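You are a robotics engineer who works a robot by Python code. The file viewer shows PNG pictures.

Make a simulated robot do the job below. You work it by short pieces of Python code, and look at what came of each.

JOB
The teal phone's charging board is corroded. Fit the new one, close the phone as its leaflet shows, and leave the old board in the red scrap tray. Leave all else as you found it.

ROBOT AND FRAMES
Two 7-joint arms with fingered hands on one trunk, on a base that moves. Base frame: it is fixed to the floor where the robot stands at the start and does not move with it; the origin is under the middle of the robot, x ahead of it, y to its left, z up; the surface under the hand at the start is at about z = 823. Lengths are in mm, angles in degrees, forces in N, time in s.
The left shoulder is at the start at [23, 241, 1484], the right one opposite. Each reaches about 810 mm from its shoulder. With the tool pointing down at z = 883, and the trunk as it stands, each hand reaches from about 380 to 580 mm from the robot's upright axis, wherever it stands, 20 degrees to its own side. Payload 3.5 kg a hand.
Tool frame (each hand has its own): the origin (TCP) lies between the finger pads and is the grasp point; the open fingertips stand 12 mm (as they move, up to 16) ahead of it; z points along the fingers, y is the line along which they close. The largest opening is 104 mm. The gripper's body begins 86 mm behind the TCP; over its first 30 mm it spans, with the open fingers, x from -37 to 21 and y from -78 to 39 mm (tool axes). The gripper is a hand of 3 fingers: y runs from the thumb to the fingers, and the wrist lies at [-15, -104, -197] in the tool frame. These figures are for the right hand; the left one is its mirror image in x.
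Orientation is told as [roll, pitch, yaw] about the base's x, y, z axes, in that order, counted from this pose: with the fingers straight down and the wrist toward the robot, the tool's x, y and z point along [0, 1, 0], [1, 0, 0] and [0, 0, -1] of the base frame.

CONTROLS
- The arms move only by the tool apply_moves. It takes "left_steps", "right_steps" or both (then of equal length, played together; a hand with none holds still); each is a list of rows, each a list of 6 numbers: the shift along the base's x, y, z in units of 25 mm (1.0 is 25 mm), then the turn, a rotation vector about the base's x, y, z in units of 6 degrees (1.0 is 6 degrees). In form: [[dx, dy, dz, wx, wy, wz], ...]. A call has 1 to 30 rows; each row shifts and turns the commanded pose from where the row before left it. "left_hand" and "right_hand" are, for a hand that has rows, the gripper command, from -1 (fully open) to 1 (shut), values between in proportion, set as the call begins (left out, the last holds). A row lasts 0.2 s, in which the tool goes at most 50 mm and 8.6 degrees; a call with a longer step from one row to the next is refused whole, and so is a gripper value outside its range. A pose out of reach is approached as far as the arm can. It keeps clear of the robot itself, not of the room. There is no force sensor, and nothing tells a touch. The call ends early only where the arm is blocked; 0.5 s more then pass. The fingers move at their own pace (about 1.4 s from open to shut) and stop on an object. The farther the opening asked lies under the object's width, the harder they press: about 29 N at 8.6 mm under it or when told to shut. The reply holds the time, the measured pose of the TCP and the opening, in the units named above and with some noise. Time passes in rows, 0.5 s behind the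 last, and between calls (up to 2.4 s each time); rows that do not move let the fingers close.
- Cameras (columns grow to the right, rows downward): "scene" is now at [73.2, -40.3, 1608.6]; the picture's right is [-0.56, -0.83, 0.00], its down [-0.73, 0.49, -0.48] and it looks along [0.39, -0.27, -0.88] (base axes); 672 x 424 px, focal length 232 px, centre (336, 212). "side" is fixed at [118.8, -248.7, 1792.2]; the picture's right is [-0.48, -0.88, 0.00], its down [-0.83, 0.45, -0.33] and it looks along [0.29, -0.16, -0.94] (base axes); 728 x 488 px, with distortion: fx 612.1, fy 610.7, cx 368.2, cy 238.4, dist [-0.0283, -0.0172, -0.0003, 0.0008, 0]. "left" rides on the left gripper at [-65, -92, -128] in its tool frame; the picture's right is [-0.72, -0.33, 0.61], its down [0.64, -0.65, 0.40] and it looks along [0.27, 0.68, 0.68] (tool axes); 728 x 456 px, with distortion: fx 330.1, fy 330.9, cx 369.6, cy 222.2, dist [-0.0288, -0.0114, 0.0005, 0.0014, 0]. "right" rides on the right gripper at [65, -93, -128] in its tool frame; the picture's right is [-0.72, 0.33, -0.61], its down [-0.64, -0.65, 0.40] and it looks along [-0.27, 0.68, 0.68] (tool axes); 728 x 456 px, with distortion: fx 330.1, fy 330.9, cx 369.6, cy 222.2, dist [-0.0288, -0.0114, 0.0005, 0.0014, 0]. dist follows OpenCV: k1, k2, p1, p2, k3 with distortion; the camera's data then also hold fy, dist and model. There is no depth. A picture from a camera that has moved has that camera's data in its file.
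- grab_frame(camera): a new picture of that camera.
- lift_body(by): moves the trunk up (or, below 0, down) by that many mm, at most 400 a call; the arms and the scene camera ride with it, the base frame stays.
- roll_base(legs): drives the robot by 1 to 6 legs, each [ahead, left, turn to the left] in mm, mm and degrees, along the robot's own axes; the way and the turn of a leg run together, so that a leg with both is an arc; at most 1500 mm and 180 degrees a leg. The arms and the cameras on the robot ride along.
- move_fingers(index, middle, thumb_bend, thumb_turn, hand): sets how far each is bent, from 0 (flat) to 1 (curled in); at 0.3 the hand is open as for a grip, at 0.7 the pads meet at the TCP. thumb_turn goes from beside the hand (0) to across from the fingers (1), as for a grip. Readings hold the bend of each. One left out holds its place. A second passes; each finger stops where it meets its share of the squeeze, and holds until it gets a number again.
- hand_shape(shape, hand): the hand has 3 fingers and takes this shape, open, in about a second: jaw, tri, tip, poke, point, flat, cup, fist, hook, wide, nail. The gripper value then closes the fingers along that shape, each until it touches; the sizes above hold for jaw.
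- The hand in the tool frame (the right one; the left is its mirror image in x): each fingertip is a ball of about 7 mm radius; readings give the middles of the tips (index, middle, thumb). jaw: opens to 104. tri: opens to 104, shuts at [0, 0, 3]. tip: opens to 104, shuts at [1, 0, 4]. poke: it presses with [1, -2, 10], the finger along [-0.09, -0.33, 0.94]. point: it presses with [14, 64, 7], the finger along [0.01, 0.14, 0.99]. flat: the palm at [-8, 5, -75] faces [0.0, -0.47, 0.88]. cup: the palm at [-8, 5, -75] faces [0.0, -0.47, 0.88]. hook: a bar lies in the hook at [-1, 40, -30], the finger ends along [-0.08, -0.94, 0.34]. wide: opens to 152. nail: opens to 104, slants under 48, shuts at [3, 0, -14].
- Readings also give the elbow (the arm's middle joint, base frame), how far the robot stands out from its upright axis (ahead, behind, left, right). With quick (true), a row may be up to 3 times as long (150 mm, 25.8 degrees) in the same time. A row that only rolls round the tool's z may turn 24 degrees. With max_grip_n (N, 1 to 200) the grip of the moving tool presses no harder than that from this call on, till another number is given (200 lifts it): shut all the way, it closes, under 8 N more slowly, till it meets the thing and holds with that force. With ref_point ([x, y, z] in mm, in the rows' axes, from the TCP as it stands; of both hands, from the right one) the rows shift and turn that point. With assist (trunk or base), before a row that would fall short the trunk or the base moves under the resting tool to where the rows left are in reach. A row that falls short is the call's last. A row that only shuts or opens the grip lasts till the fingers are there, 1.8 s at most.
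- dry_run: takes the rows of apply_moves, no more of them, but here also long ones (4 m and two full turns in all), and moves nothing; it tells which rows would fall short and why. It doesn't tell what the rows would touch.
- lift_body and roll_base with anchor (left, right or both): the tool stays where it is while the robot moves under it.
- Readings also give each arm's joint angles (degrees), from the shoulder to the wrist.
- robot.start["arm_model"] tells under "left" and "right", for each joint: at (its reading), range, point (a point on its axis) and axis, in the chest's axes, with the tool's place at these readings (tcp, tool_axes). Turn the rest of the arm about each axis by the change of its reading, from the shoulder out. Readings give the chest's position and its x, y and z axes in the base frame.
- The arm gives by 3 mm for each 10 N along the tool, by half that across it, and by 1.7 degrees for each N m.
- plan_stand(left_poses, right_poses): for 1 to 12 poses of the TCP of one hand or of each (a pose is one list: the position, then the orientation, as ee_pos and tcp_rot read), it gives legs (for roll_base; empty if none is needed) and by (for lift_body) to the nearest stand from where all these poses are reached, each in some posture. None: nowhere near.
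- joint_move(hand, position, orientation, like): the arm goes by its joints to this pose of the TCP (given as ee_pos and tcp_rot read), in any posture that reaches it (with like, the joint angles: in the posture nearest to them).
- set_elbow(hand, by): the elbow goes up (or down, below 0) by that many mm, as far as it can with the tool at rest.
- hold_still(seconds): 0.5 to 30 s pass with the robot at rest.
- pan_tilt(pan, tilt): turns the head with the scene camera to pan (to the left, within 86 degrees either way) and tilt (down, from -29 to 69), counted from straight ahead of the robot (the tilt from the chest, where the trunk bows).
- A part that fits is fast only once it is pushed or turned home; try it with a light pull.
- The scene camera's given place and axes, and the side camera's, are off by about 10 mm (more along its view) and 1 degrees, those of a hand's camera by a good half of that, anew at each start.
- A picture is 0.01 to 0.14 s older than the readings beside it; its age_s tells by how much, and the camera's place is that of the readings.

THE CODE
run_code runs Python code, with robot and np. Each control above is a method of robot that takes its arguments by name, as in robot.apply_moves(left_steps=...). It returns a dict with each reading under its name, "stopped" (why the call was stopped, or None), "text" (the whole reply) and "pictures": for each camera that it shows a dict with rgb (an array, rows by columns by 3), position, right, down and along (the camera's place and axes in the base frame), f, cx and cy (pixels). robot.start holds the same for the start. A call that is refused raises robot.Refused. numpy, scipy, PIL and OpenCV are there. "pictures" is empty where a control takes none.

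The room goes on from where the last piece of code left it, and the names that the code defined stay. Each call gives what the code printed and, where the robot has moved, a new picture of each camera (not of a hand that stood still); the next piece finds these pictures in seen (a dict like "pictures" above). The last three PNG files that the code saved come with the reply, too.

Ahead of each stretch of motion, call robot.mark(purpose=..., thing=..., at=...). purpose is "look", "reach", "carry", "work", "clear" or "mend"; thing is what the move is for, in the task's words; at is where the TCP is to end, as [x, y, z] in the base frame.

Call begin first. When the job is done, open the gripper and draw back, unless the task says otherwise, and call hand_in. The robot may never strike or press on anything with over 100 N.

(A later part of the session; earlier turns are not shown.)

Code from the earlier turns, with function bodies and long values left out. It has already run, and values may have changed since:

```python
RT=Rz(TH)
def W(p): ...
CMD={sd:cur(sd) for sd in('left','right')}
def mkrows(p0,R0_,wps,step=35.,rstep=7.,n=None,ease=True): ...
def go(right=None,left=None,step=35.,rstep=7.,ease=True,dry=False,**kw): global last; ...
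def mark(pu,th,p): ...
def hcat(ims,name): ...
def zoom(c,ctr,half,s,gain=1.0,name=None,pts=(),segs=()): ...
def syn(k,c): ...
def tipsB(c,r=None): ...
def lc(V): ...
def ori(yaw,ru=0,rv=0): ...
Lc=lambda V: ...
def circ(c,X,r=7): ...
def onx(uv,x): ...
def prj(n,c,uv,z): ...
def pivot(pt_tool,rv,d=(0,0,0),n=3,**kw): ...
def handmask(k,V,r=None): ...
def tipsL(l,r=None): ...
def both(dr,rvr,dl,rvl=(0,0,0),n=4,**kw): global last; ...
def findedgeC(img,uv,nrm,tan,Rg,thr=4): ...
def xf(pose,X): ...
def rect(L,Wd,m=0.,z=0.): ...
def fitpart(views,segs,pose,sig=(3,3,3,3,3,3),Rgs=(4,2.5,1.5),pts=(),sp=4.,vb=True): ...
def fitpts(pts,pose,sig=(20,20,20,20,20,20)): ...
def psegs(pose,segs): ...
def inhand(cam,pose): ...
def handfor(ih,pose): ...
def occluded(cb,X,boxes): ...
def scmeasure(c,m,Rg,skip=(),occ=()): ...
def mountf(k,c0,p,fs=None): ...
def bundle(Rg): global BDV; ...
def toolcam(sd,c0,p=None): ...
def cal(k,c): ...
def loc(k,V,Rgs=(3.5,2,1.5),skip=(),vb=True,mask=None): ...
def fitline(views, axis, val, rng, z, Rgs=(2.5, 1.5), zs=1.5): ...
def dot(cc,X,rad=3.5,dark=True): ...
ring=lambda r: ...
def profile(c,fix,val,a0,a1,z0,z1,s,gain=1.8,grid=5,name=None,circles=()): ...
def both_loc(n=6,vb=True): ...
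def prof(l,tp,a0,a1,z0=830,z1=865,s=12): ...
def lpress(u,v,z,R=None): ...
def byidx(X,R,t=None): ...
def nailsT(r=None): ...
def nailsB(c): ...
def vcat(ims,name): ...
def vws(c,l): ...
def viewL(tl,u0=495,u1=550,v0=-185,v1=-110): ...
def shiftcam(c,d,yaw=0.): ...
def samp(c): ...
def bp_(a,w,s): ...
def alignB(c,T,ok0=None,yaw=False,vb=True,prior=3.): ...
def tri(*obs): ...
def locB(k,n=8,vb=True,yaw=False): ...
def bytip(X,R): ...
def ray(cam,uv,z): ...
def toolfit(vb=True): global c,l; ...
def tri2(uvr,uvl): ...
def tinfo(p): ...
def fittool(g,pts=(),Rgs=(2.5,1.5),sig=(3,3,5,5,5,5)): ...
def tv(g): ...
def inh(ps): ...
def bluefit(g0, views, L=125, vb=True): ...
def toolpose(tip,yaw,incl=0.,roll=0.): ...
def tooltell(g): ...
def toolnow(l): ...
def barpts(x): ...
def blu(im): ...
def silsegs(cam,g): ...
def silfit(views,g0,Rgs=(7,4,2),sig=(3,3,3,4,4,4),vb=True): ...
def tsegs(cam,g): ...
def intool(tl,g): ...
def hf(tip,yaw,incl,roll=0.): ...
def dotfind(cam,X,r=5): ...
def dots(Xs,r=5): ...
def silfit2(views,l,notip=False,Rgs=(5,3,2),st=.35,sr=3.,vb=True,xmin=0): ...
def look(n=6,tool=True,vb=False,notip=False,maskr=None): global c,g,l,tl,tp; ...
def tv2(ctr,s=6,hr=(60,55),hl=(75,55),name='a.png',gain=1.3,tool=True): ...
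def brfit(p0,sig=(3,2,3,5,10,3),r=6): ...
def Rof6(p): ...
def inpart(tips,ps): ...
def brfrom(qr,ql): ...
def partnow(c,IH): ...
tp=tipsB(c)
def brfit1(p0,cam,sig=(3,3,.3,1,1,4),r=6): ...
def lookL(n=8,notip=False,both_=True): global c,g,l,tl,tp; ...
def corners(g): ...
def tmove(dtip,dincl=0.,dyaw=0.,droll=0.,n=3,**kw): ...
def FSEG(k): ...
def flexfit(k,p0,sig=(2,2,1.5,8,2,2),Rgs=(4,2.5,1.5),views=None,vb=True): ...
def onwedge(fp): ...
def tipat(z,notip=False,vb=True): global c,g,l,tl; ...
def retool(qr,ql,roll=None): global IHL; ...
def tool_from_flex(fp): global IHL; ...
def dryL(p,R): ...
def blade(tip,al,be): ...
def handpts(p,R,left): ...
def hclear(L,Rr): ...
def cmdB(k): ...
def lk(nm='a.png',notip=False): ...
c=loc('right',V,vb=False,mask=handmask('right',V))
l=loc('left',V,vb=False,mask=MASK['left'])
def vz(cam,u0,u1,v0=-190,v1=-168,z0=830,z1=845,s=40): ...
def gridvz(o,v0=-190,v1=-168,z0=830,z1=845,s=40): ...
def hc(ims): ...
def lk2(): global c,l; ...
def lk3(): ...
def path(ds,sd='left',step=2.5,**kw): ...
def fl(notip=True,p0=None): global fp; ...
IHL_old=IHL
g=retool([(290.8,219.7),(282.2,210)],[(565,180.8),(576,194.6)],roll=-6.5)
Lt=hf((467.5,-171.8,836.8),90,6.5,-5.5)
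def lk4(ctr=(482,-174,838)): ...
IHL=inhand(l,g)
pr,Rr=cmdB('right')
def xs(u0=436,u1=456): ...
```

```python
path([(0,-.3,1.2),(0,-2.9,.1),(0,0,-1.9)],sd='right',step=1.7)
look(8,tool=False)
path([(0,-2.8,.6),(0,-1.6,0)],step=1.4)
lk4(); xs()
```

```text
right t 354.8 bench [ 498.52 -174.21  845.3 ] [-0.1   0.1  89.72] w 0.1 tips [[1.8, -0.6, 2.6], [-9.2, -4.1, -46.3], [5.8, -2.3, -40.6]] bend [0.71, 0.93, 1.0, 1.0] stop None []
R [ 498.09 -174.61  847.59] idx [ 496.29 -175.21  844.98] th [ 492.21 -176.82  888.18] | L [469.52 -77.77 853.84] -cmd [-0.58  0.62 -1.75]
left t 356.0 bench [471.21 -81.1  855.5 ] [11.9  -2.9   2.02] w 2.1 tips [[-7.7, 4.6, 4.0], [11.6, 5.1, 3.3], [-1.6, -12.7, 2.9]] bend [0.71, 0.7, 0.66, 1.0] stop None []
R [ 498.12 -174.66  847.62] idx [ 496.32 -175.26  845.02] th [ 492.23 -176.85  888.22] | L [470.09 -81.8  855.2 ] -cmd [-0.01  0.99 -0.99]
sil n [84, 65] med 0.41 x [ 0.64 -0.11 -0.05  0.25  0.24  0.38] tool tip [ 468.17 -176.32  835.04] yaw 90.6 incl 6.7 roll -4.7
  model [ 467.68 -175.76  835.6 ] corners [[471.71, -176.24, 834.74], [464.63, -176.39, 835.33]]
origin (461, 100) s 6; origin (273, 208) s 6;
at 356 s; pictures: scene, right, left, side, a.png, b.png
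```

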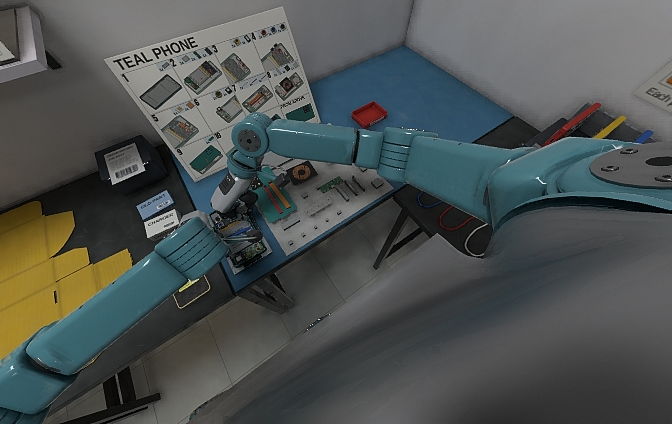

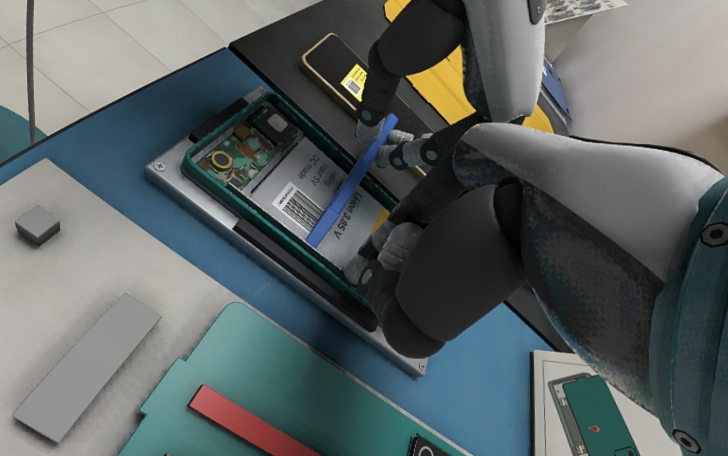

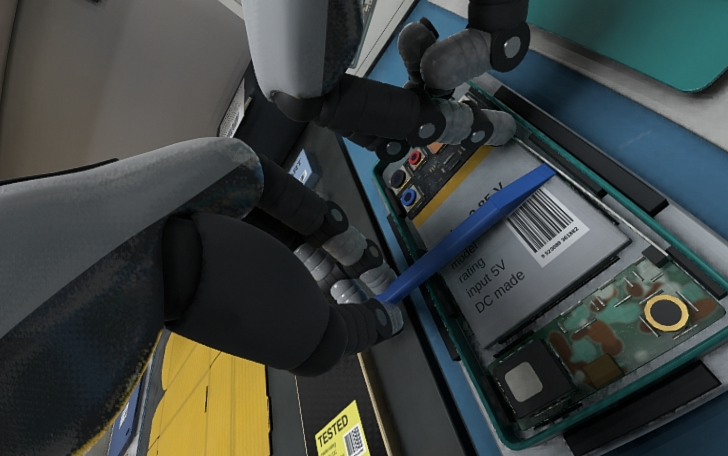

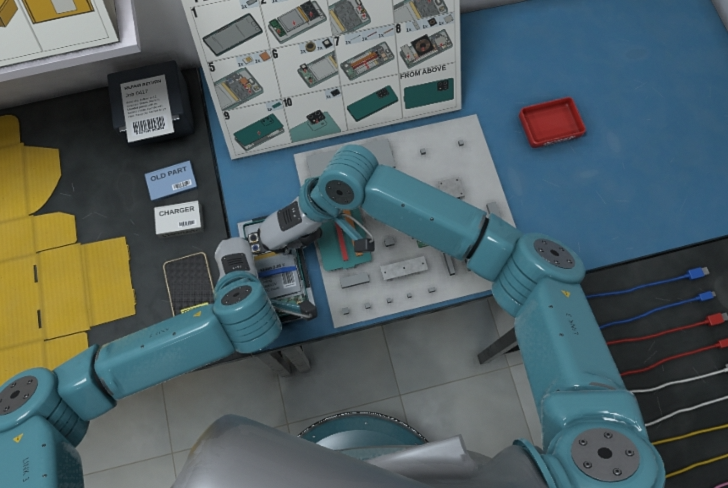

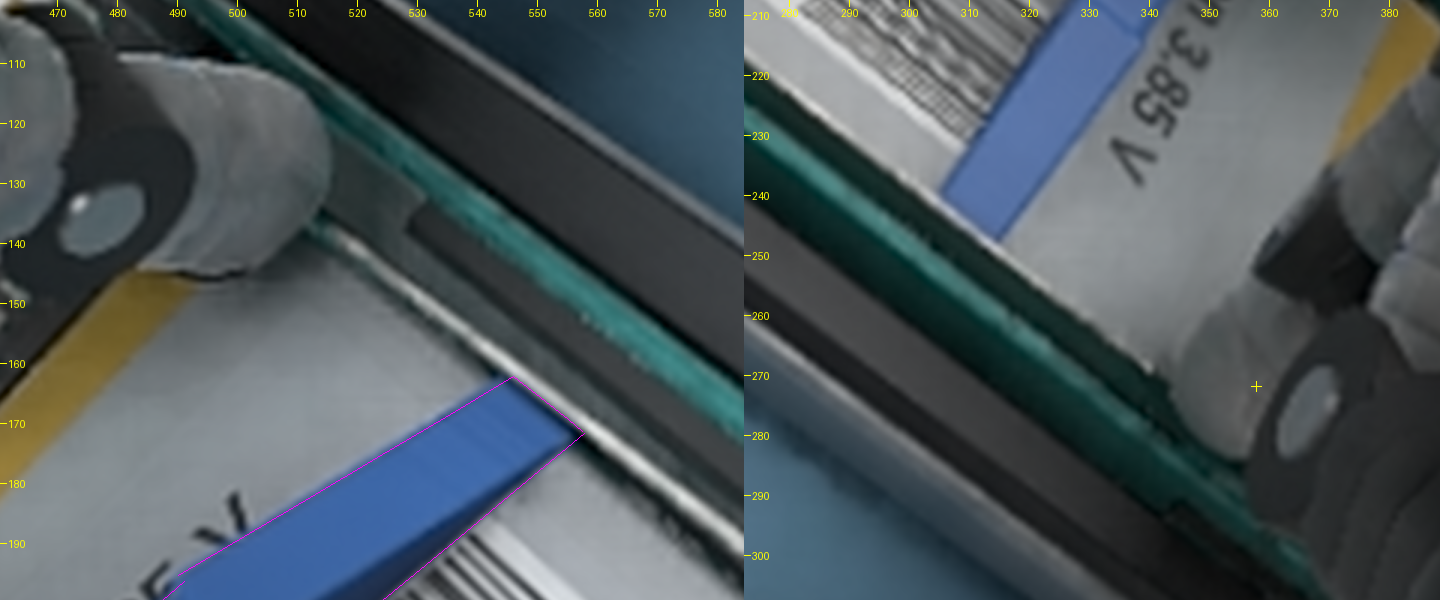

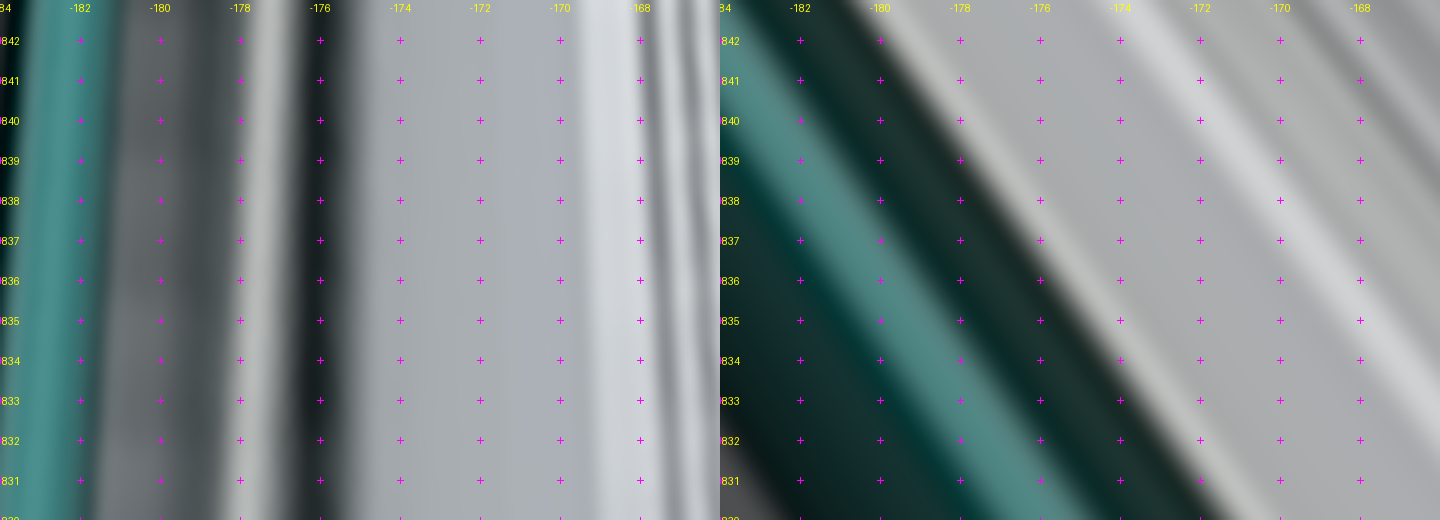

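```python
pr,Rr=cmdB('right')
for inc,u in((40,468),(40,455),(45,460)):
    Lt=hf((u,-179.8,837),90,inc,-4.6)
    print(inc,u,Lt[0],[(d,hclear(Lt,(pr+d,Rr))[0]) for d in([30,-40,15],[50,-40,15],[40,-70,20],[60,-60,20],[30,-90,25],[70,-30,15])])
print(dryL(*Lt)[:60])
```

```text
40 468 [ 470.8  -112.41  905.34] [([30, -40, 15], np.float64(-0.0)), ([50, -40, 15], np.float64(18.0)), ([40, -70, 20], np.float64(23.0)), ([60, -60, 20], np.float64(34.0)), ([30, -90, 25], np.float64(30.0)), ([70, -30, 15], np.float64(29.0))]
40 455 [ 457.8  -112.41  905.34] [([30, -40, 15], np.float64(12.0)), ([50, -40, 15], np.float64(28.0)), ([40, -70, 20], np.float64(33.0)), ([60, -60, 20], np.float64(45.0)), ([30, -90, 25], np.float64(38.0)), ([70, -30, 15], np.float64(40.0))]
45 460 [ 462.8  -118.62  910.95] [([30, -40, 15], np.float64(3.0)), ([50, -40, 15], np.float64(21.0)), ([40, -70, 20], np.float64(22.0)), ([60, -60, 20], np.float64(36.0)), ([30, -90, 25], np.float64(26.0)), ([70, -30, 15], np.float64(34.0))]
every row is in reach
left fingertips at the last pose, as n
at 356 s; pictures: scene, side
```

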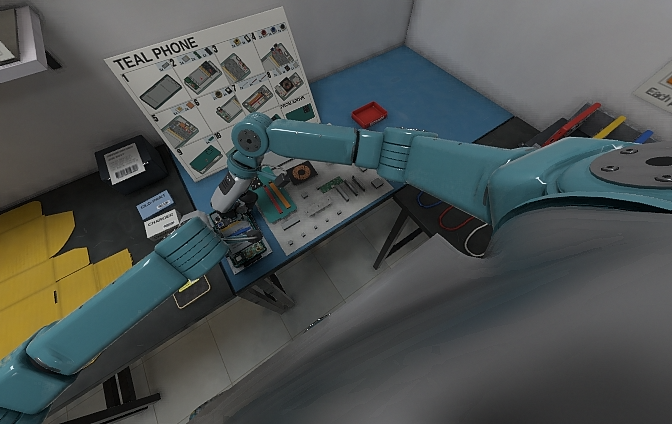

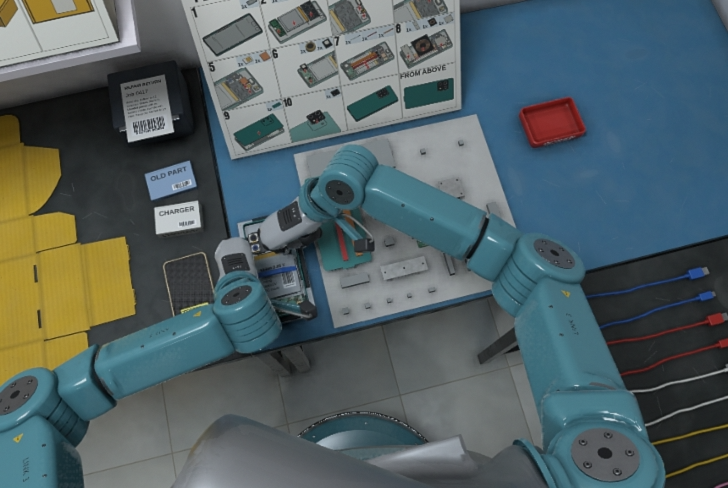

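```python
pr,Rr=cmdB('right'); pl,Rl=cmdB('left')
go(left=[(pl+[0,3.6,0],Rl)],right=[(pr+[0,.5,-.7],Rr)],step=2,ease=False)
path([(0,1.0,-.5),(0,1.4,0)],sd='right',step=1.0)
lk4(); xs(474,486)
```

```text
right t 356.9 bench [ 498.65 -174.28  845.1 ] [-0.1   0.   89.72] w 0.1 tips [[1.8, -0.6, 2.6], [-9.2, -4.1, -46.3], [5.9, -4.4, -41.0]] bend [0.71, 0.93, 1.0, 1.0] stop None []
left t 356.9 bench [470.19 -79.2  854.8 ] [11.9  -2.9   2.02] w 2.1 tips [[-7.7, 4.6, 4.0], [11.6, 5.1, 3.3], [-1.6, -12.7, 2.9]] bend [0.71, 0.7, 0.66, 1.0] stop None []
right t 358.1 bench [ 499.03 -171.8   845.4 ] [-0.1   0.1  89.72] w 0.1 tips [[1.9, -0.9, 3.3], [-9.2, -4.1, -46.3], [5.9, -4.4, -41.0]] bend [0.71, 0.93, 1.0, 1.0] stop None []
R [ 499.04 -172.11  846.73] idx [ 497.14 -173.01  843.43] th [ 493.04 -176.38  887.73] | L [470.26 -78.67 855.29] -cmd [ 0.16  0.52 -0.9 ]
sil n [90, 65] med 0.41 x [ 0.07 -0.28  0.13  0.26  0.24  0.54] tool tip [ 468.39 -172.63  835.33] yaw 90.8 incl 6.7 roll -4.6
  model [ 467.79 -172.62  835.65] corners [[471.93, -172.55, 835.05], [464.86, -172.71, 835.62]]
origin (467, 95) s 6; origin (271, 210) s 6;
at 358 s; pictures: scene, left, side, a.png, b.png
```

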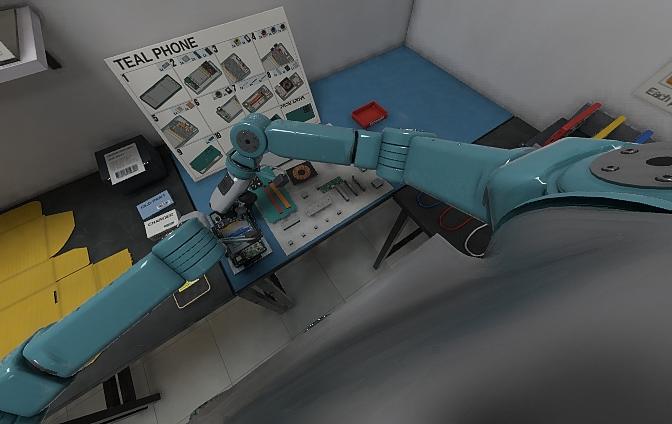

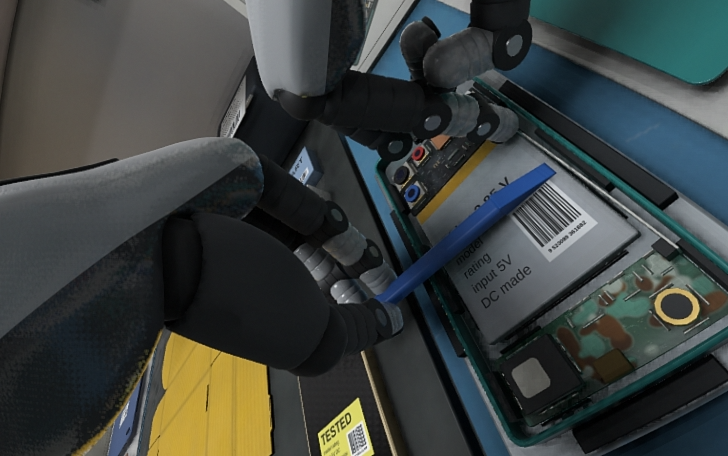

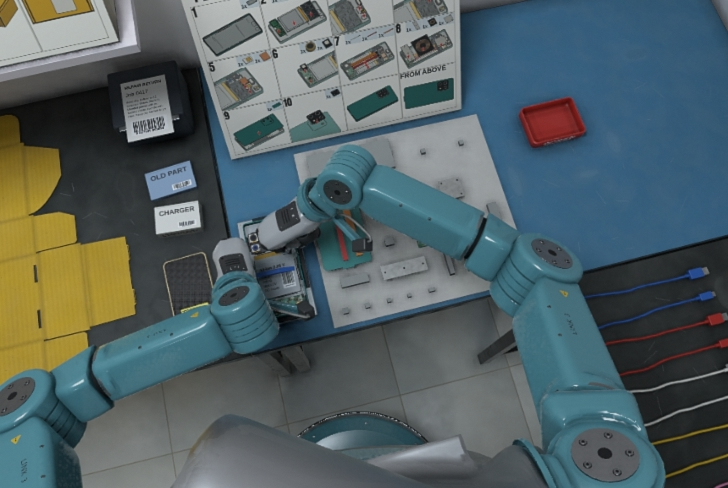

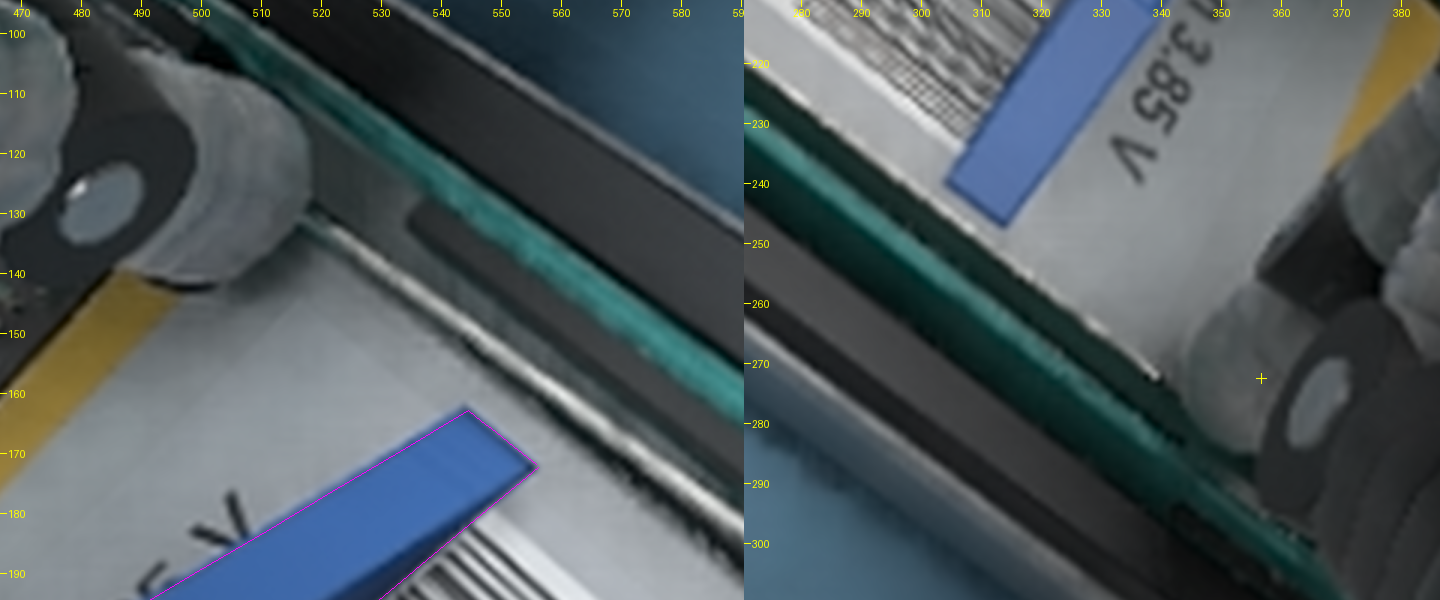

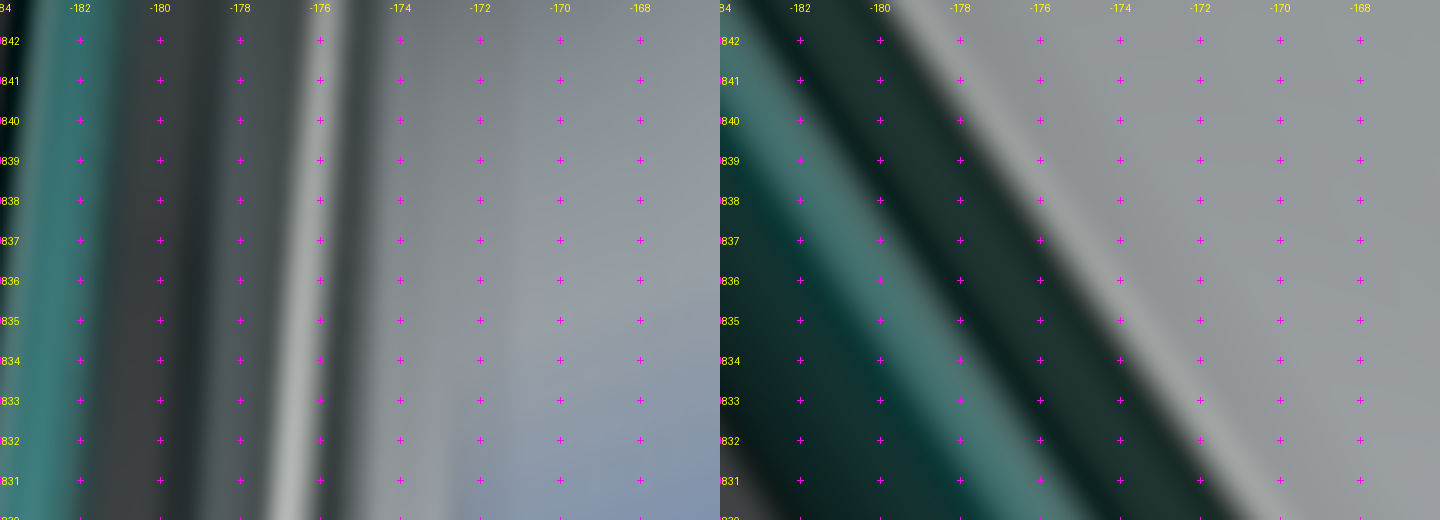

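```python
pr,Rr=cmdB('right'); best=[]
Ls=[handfor(IHL,blade((468,-179,838),a,b)) for a,b in((25,-4),(42,-8),(58,-10))]
print(dryL(*Ls[-1])[:50])
for du in range(20,130,10):
  for dv in range(-140,21,10):
    for dz in (15,30):
        cl=min(hclear(L,(pr+[du,dv,dz],Rr))[0] for L in Ls)
        if cl>=28: best.append((np.linalg.norm([du,dv,dz]).round(0),du,dv,dz,cl))
print(sorted(best)[:8])
du,dv,dz=sorted(best)[0][1:4]
print(robot.dry_run(right_steps=mkrows(*CMD['right'],[(W(pr+[du,dv,dz]),RT@Rr)],60.,12.,ease=False))['text'][:80])
```

```text
left hand would fall short: row 5 (row 5: the arm 
[(np.float64(104.0), 90, -50, 15, np.float64(29.0)), (np.float64(109.0), 90, -60, 15, np.float64(31.0)), (np.float64(109.0), 100, -40, 15, np.float64(29.0)), (np.float64(112.0), 100, -40, 30, np.float64(32.0)), (np.float64(113.0), 100, -50, 15, np.float64(38.0)), (np.float64(114.0), 80, -80, 15, np.float64(28.0)), (np.float64(115.0), 90, -70, 15, np.float64(34.0)), (np.float64(116.0), 100, -50, 30, np.float64(33.0))]
every row is in reach
right fingertips at the last pose, as now bent (base frame
at 358 s; pictures: scene, side
```

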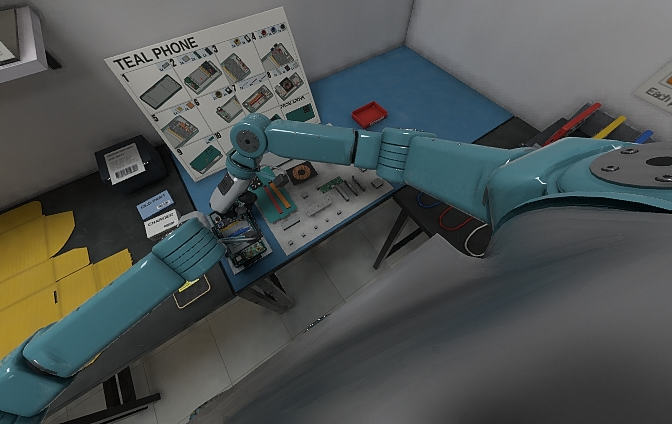

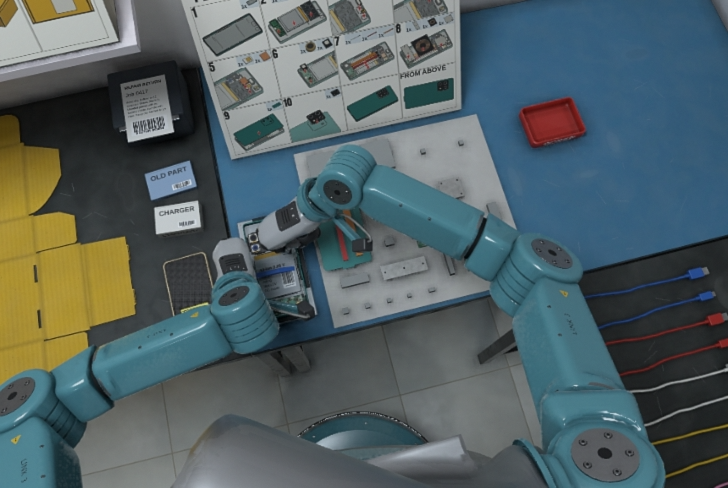

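```python
mark('mend','white flex cable',(487,-137,925))
syn('left',l)
go(right=[(pr+[2,2,9],Rr),(pr+[40,-25,22],Rr),(pr+[92,-58,20],Rr)],left=[handfor(IHL,blade((468,-172,839),9,0)),handfor(IHL,blade((468,-174,846),16,-2))],step=30)
Lw=[handfor(IHL,blade((468,-177,848),38,-8)),handfor(IHL,blade((468,-177,845),58,-12))]
rows=mkrows(*CMD['left'],[(W(p),RT@R) for p,R in Lw],30.,7.5); t=robot.dry_run(left_steps=rows)['text']; print(t[:250])
if t.startswith('every'):
    go(left=Lw,step=30,rstep=7.5); lk4((468,-176,840)); xs(440,455)
```

```text
right t 359.8 bench [ 589.19 -230.7   865.2 ] [-0.   -0.1  89.72] w 0.1 tips [[2.2, 0.8, 3.7], [-9.2, -4.1, -46.3], [5.9, -4.4, -41.0]] bend [0.71, 0.93, 1.0, 1.0] stop None []
left t 359.8 bench [473.92 -86.28 879.1 ] [21.6  -3.3  -0.98] w 2.3 tips [[-7.7, 4.6, 4.0], [11.6, 5.1, 3.3], [-1.6, -12.7, 2.9]] bend [0.71, 0.7, 0.66, 1.0] stop None []
every row is in reach
left fingertips at the last pose, as now bent (base frame): [[443.0, -258.0, 918.0], [449.0, -251.0, 935.0], [429.0, -250.0, 926.0]]
left t 361.8 bench [ 493.6  -136.83  927.6 ] [62.9   7.   -8.18] w 2.2 tips [[-7.7, 4.6, 4.0], [11.1, 6.3, 4.2], [-2.1, -12.1, 2.7]] bend [0.7, 0.7, 0.66, 1.0] stop None []
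R [ 588.91 -230.75  865.71] idx [ 586.71 -229.95  862.  ] th [ 582.95 -235.13  906.7 ] | L [ 492.84 -136.33  928.42] -cmd [ 2.24 -0.89 -0.14]
sil n [52, 58] med 0.23 x [ 0.1  -1.32  1.3   2.36  1.08  1.15] tool tip [ 470.65 -177.18  844.37] yaw 68.9 incl 57.6 roll -10.5
  model [ 469.93 -177.53  844.77] corners [[474.13, -177.43, 843.73], [467.17, -176.93, 845.02]]
origin (502, 118) s 6; origin (164, 47) s 6;
at 362 s; pictures: scene, right, left, side, a.png, b.png
```

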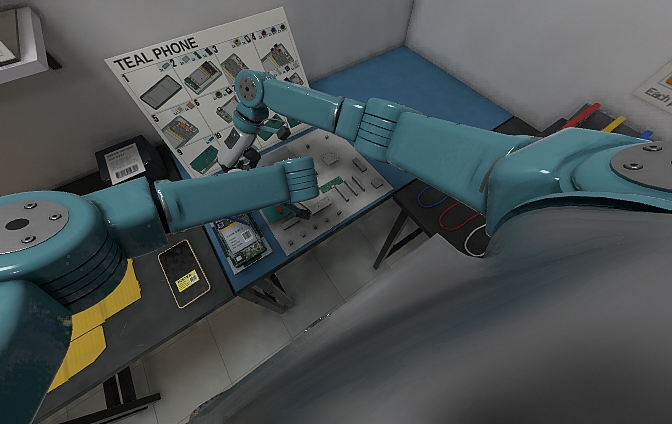

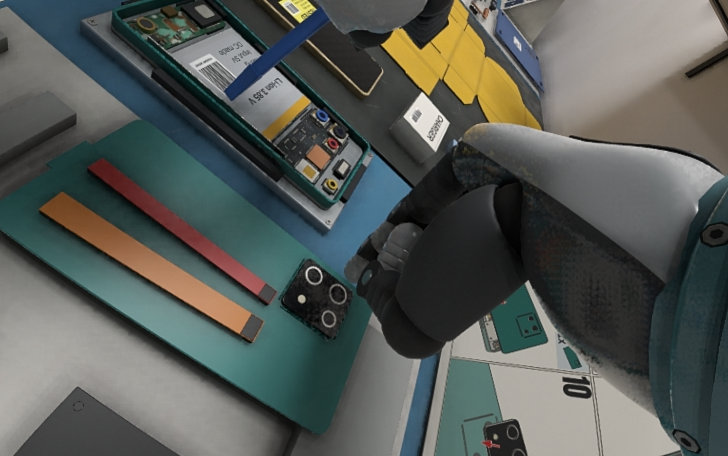

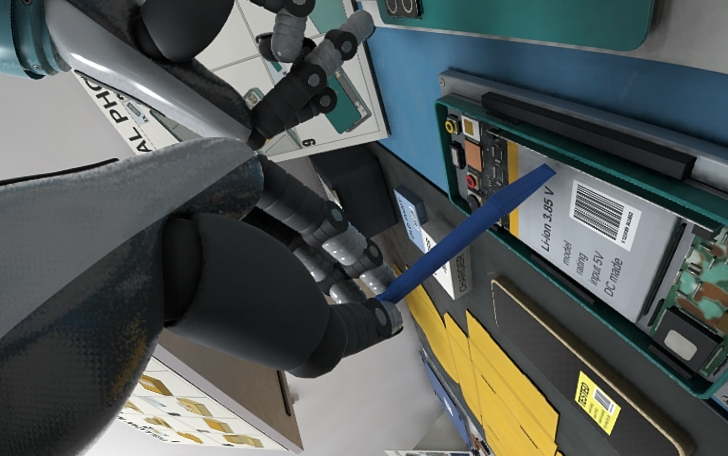

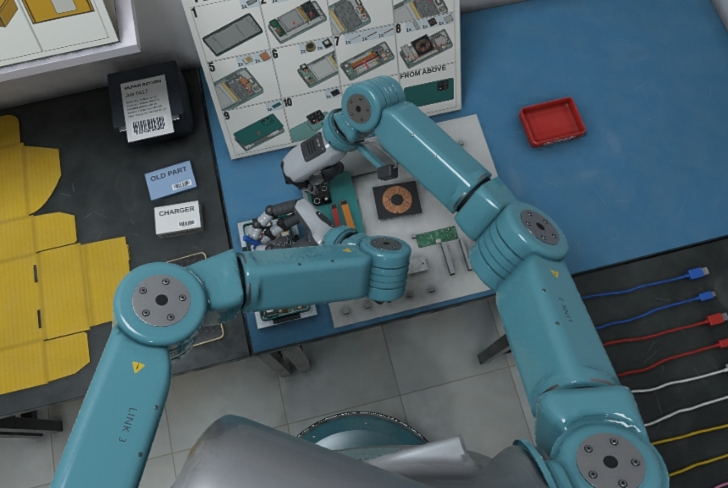

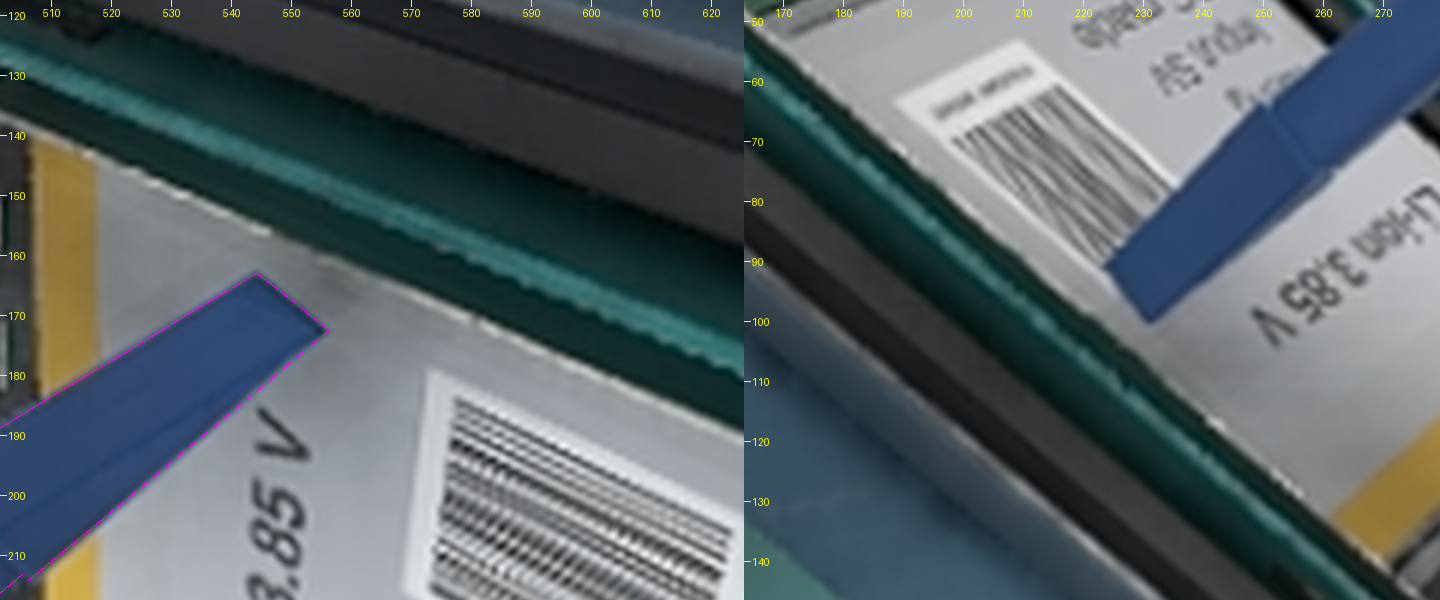

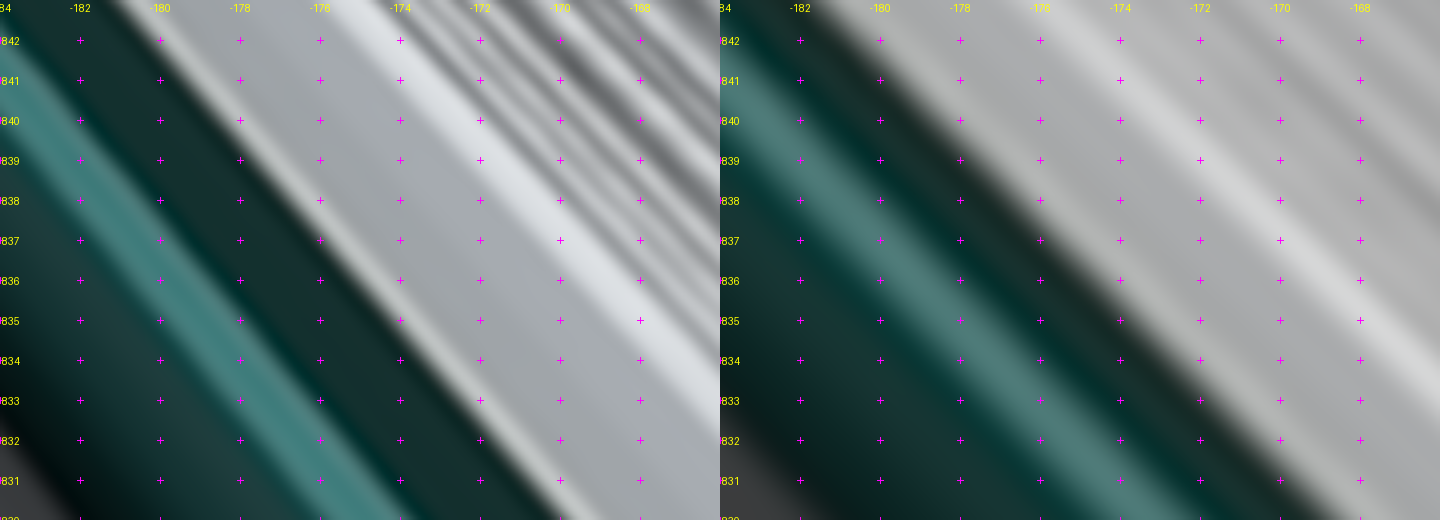

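```python
path([(0,-1.6,-3),(0,0,-3.5)],step=3.3); lk4((468,-176,840))
```

```text
left t 362.8 bench [ 491.53 -137.99  920.2 ] [62.7   6.9  -8.28] w 2.2 tips [[-7.7, 4.6, 4.0], [11.1, 6.3, 4.2], [-2.1, -12.1, 2.7]] bend [0.7, 0.7, 0.66, 1.0] stop None []
R [ 589.04 -230.9   865.59] idx [ 586.84 -230.1   861.89] th [ 583.08 -235.28  906.59] | L [ 491.44 -137.81  922.3 ] -cmd [ 0.85 -0.77  0.25]
sil n [49, 58] med 0.20 x [ 0.26 -0.91  0.84  2.61  1.1   1.17] tool tip [ 469.7  -178.58  837.88] yaw 69.1 incl 57.5 roll -10.3
  model [ 468.6  -179.24  838.75] corners [[473.19, -178.85, 837.25], [466.22, -178.31, 838.51]]
origin (487, 127) s 6; origin (164, 46) s 6;
at 363 s; pictures: scene, left, side, a.png
```

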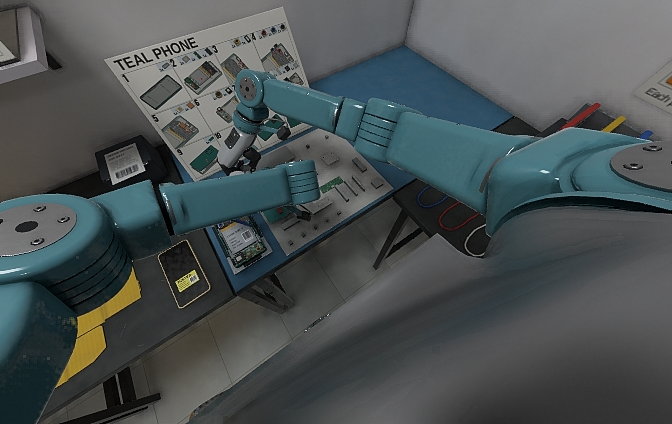

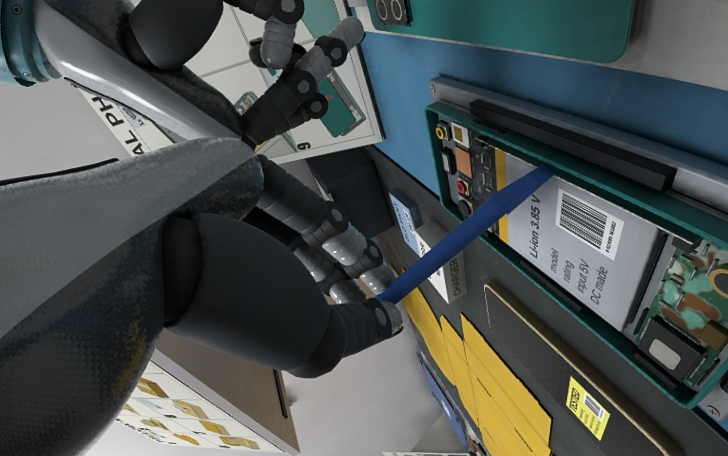

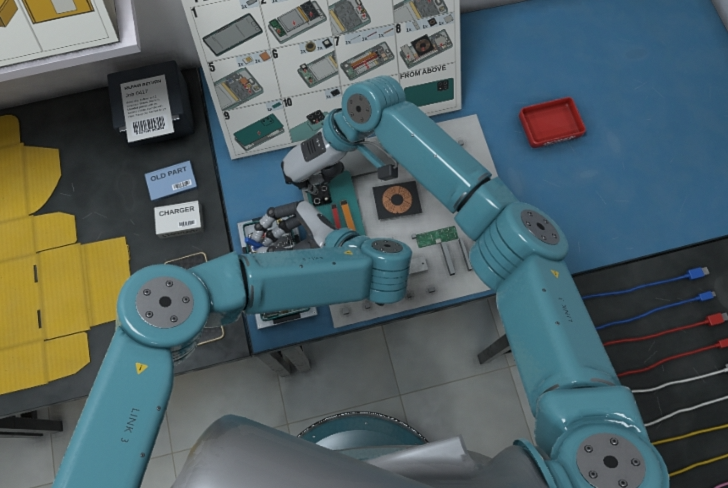

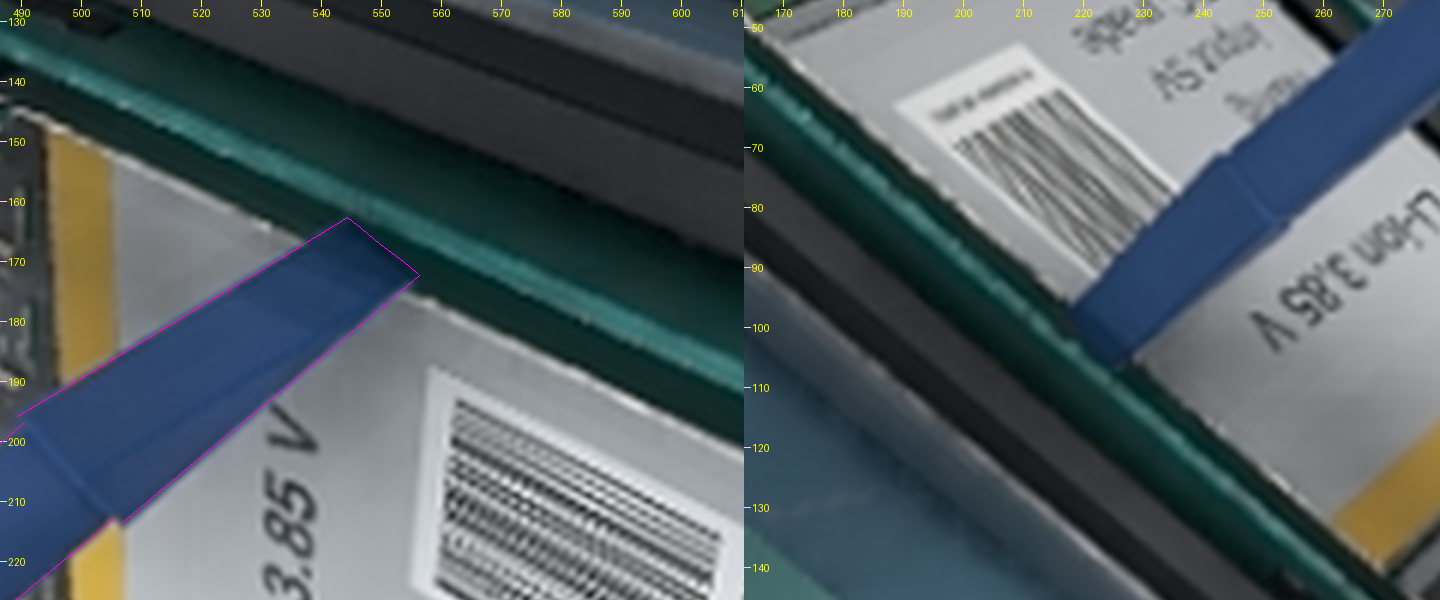

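```python
path([(0,1.8,-.7),(0,2.8,0),(0,0.7,1.3),(0,2.2,.7)],step=1.4); lk4((468,-174,838)); xs(440,455)
```

```text
left t 364.6 bench [ 491.77 -129.14  923.  ] [62.8   6.9  -8.28] w 2.2 tips [[-7.7, 4.6, 4.0], [11.1, 6.3, 4.2], [-2.1, -12.1, 2.7]] bend [0.7, 0.7, 0.66, 1.0] stop None []
R [ 589.14 -231.03  865.92] idx [ 586.94 -230.22  862.22] th [ 583.17 -235.41  906.91] | L [ 491.42 -129.68  923.12] -cmd [ 0.83 -0.14 -0.23]
sil n [52, 60] med 0.22 x [ 0.14 -0.98  0.94  2.16  0.65  0.95] tool tip [ 469.35 -170.99  839.21] yaw 69.0 incl 57.1 roll -10.6
  model [ 468.65 -171.    839.5 ] corners [[472.84, -171.24, 838.56], [465.87, -170.74, 839.87]]
origin (494, 111) s 6; origin (165, 47) s 6;
at 365 s; pictures: scene, left, side, a.png, b.png
```

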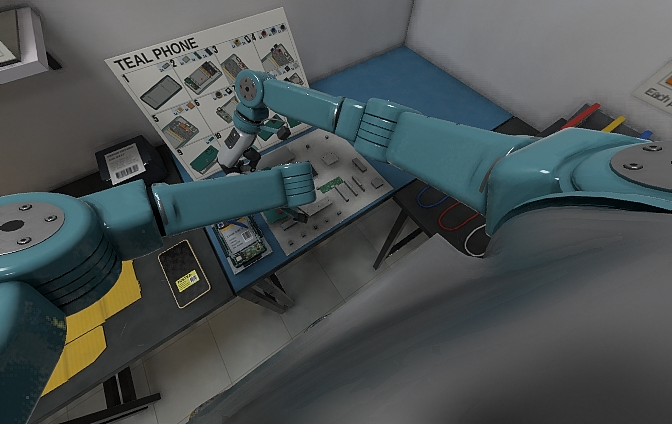

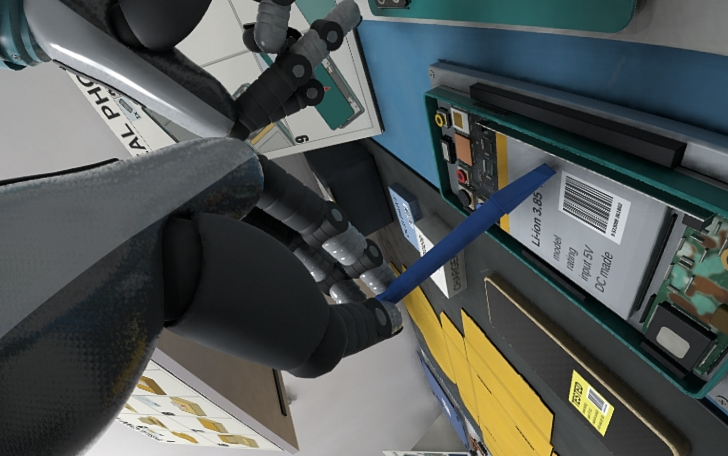

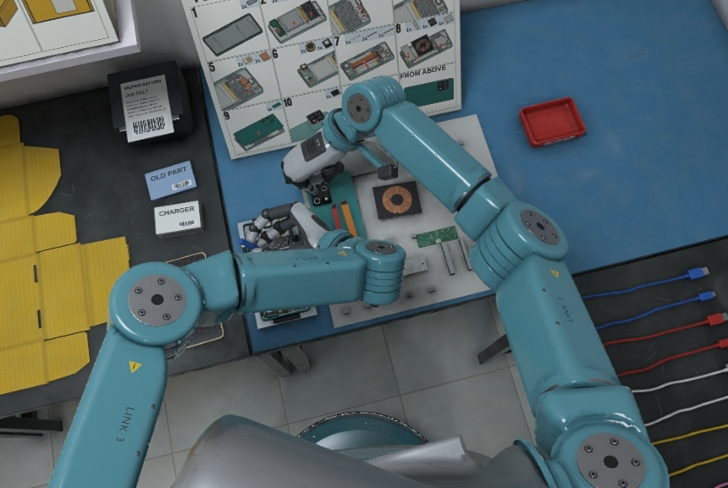

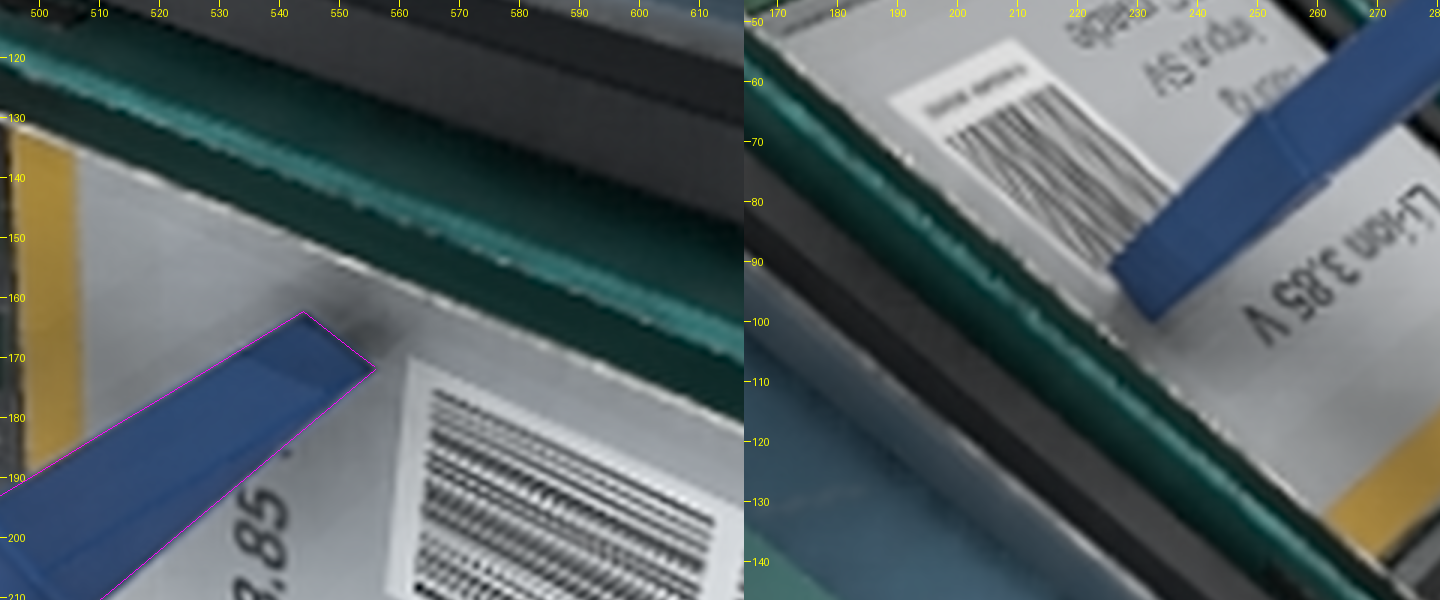

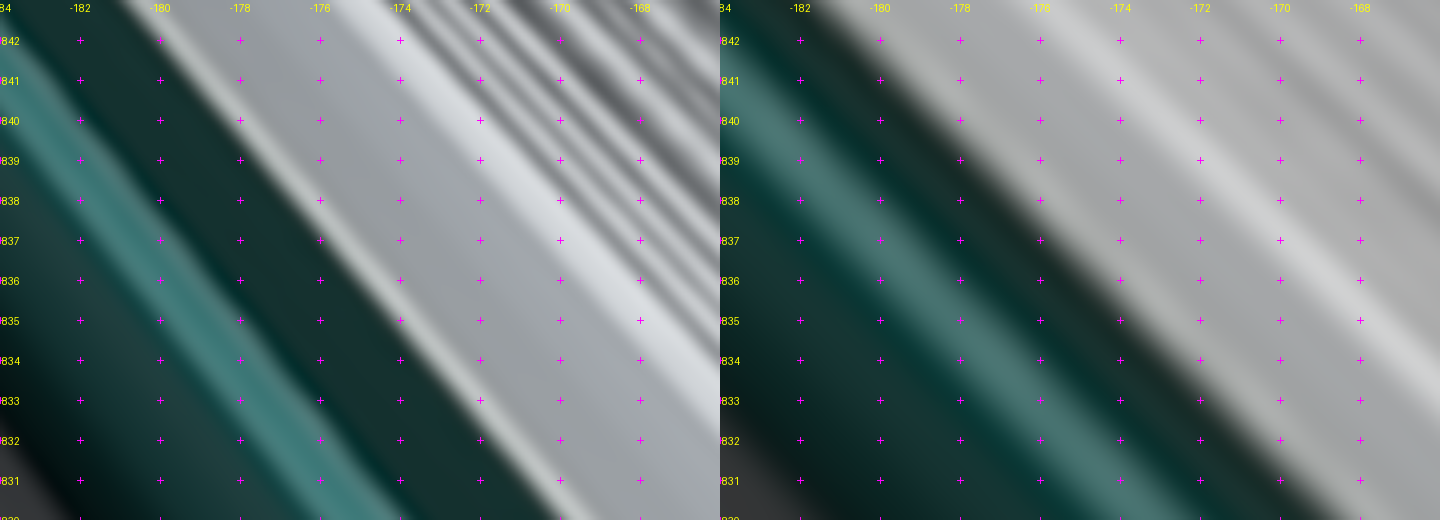

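```python
path([(0,-1.5,1.3),(0,-6.0,0),(0,0,-2.6),(0,1.0,-1.3)],step=2.5); lk4((468,-174,838)); xs(440,455)
```

```text
left t 365.9 bench [ 492.88 -137.22  920.3 ] [62.7   6.9  -8.28] w 2.5 tips [[-7.7, 4.6, 4.0], [11.1, 6.3, 4.2], [-1.4, -11.6, 3.0]] bend [0.7, 0.7, 0.66, 1.0] stop None []
R [ 589.   -230.83  865.6 ] idx [ 586.81 -230.03  861.89] th [ 583.05 -235.21  906.59] | L [ 492.77 -137.61  921.12] -cmd [ 2.17 -1.57  0.36]
sil n [49, 62] med 0.25 x [ 0.05 -1.44  1.6   2.59  1.01  0.08] tool tip [ 468.86 -179.01  837.84] yaw 67.3 incl 57.0 roll -11.2
  model [ 469.94 -179.15  837.62] corners [[472.33, -179.32, 837.15], [465.39, -178.71, 838.53]]
origin (491, 132) s 6; origin (165, 47) s 6;
at 366 s; pictures: scene, left, side, a.png, b.png
```

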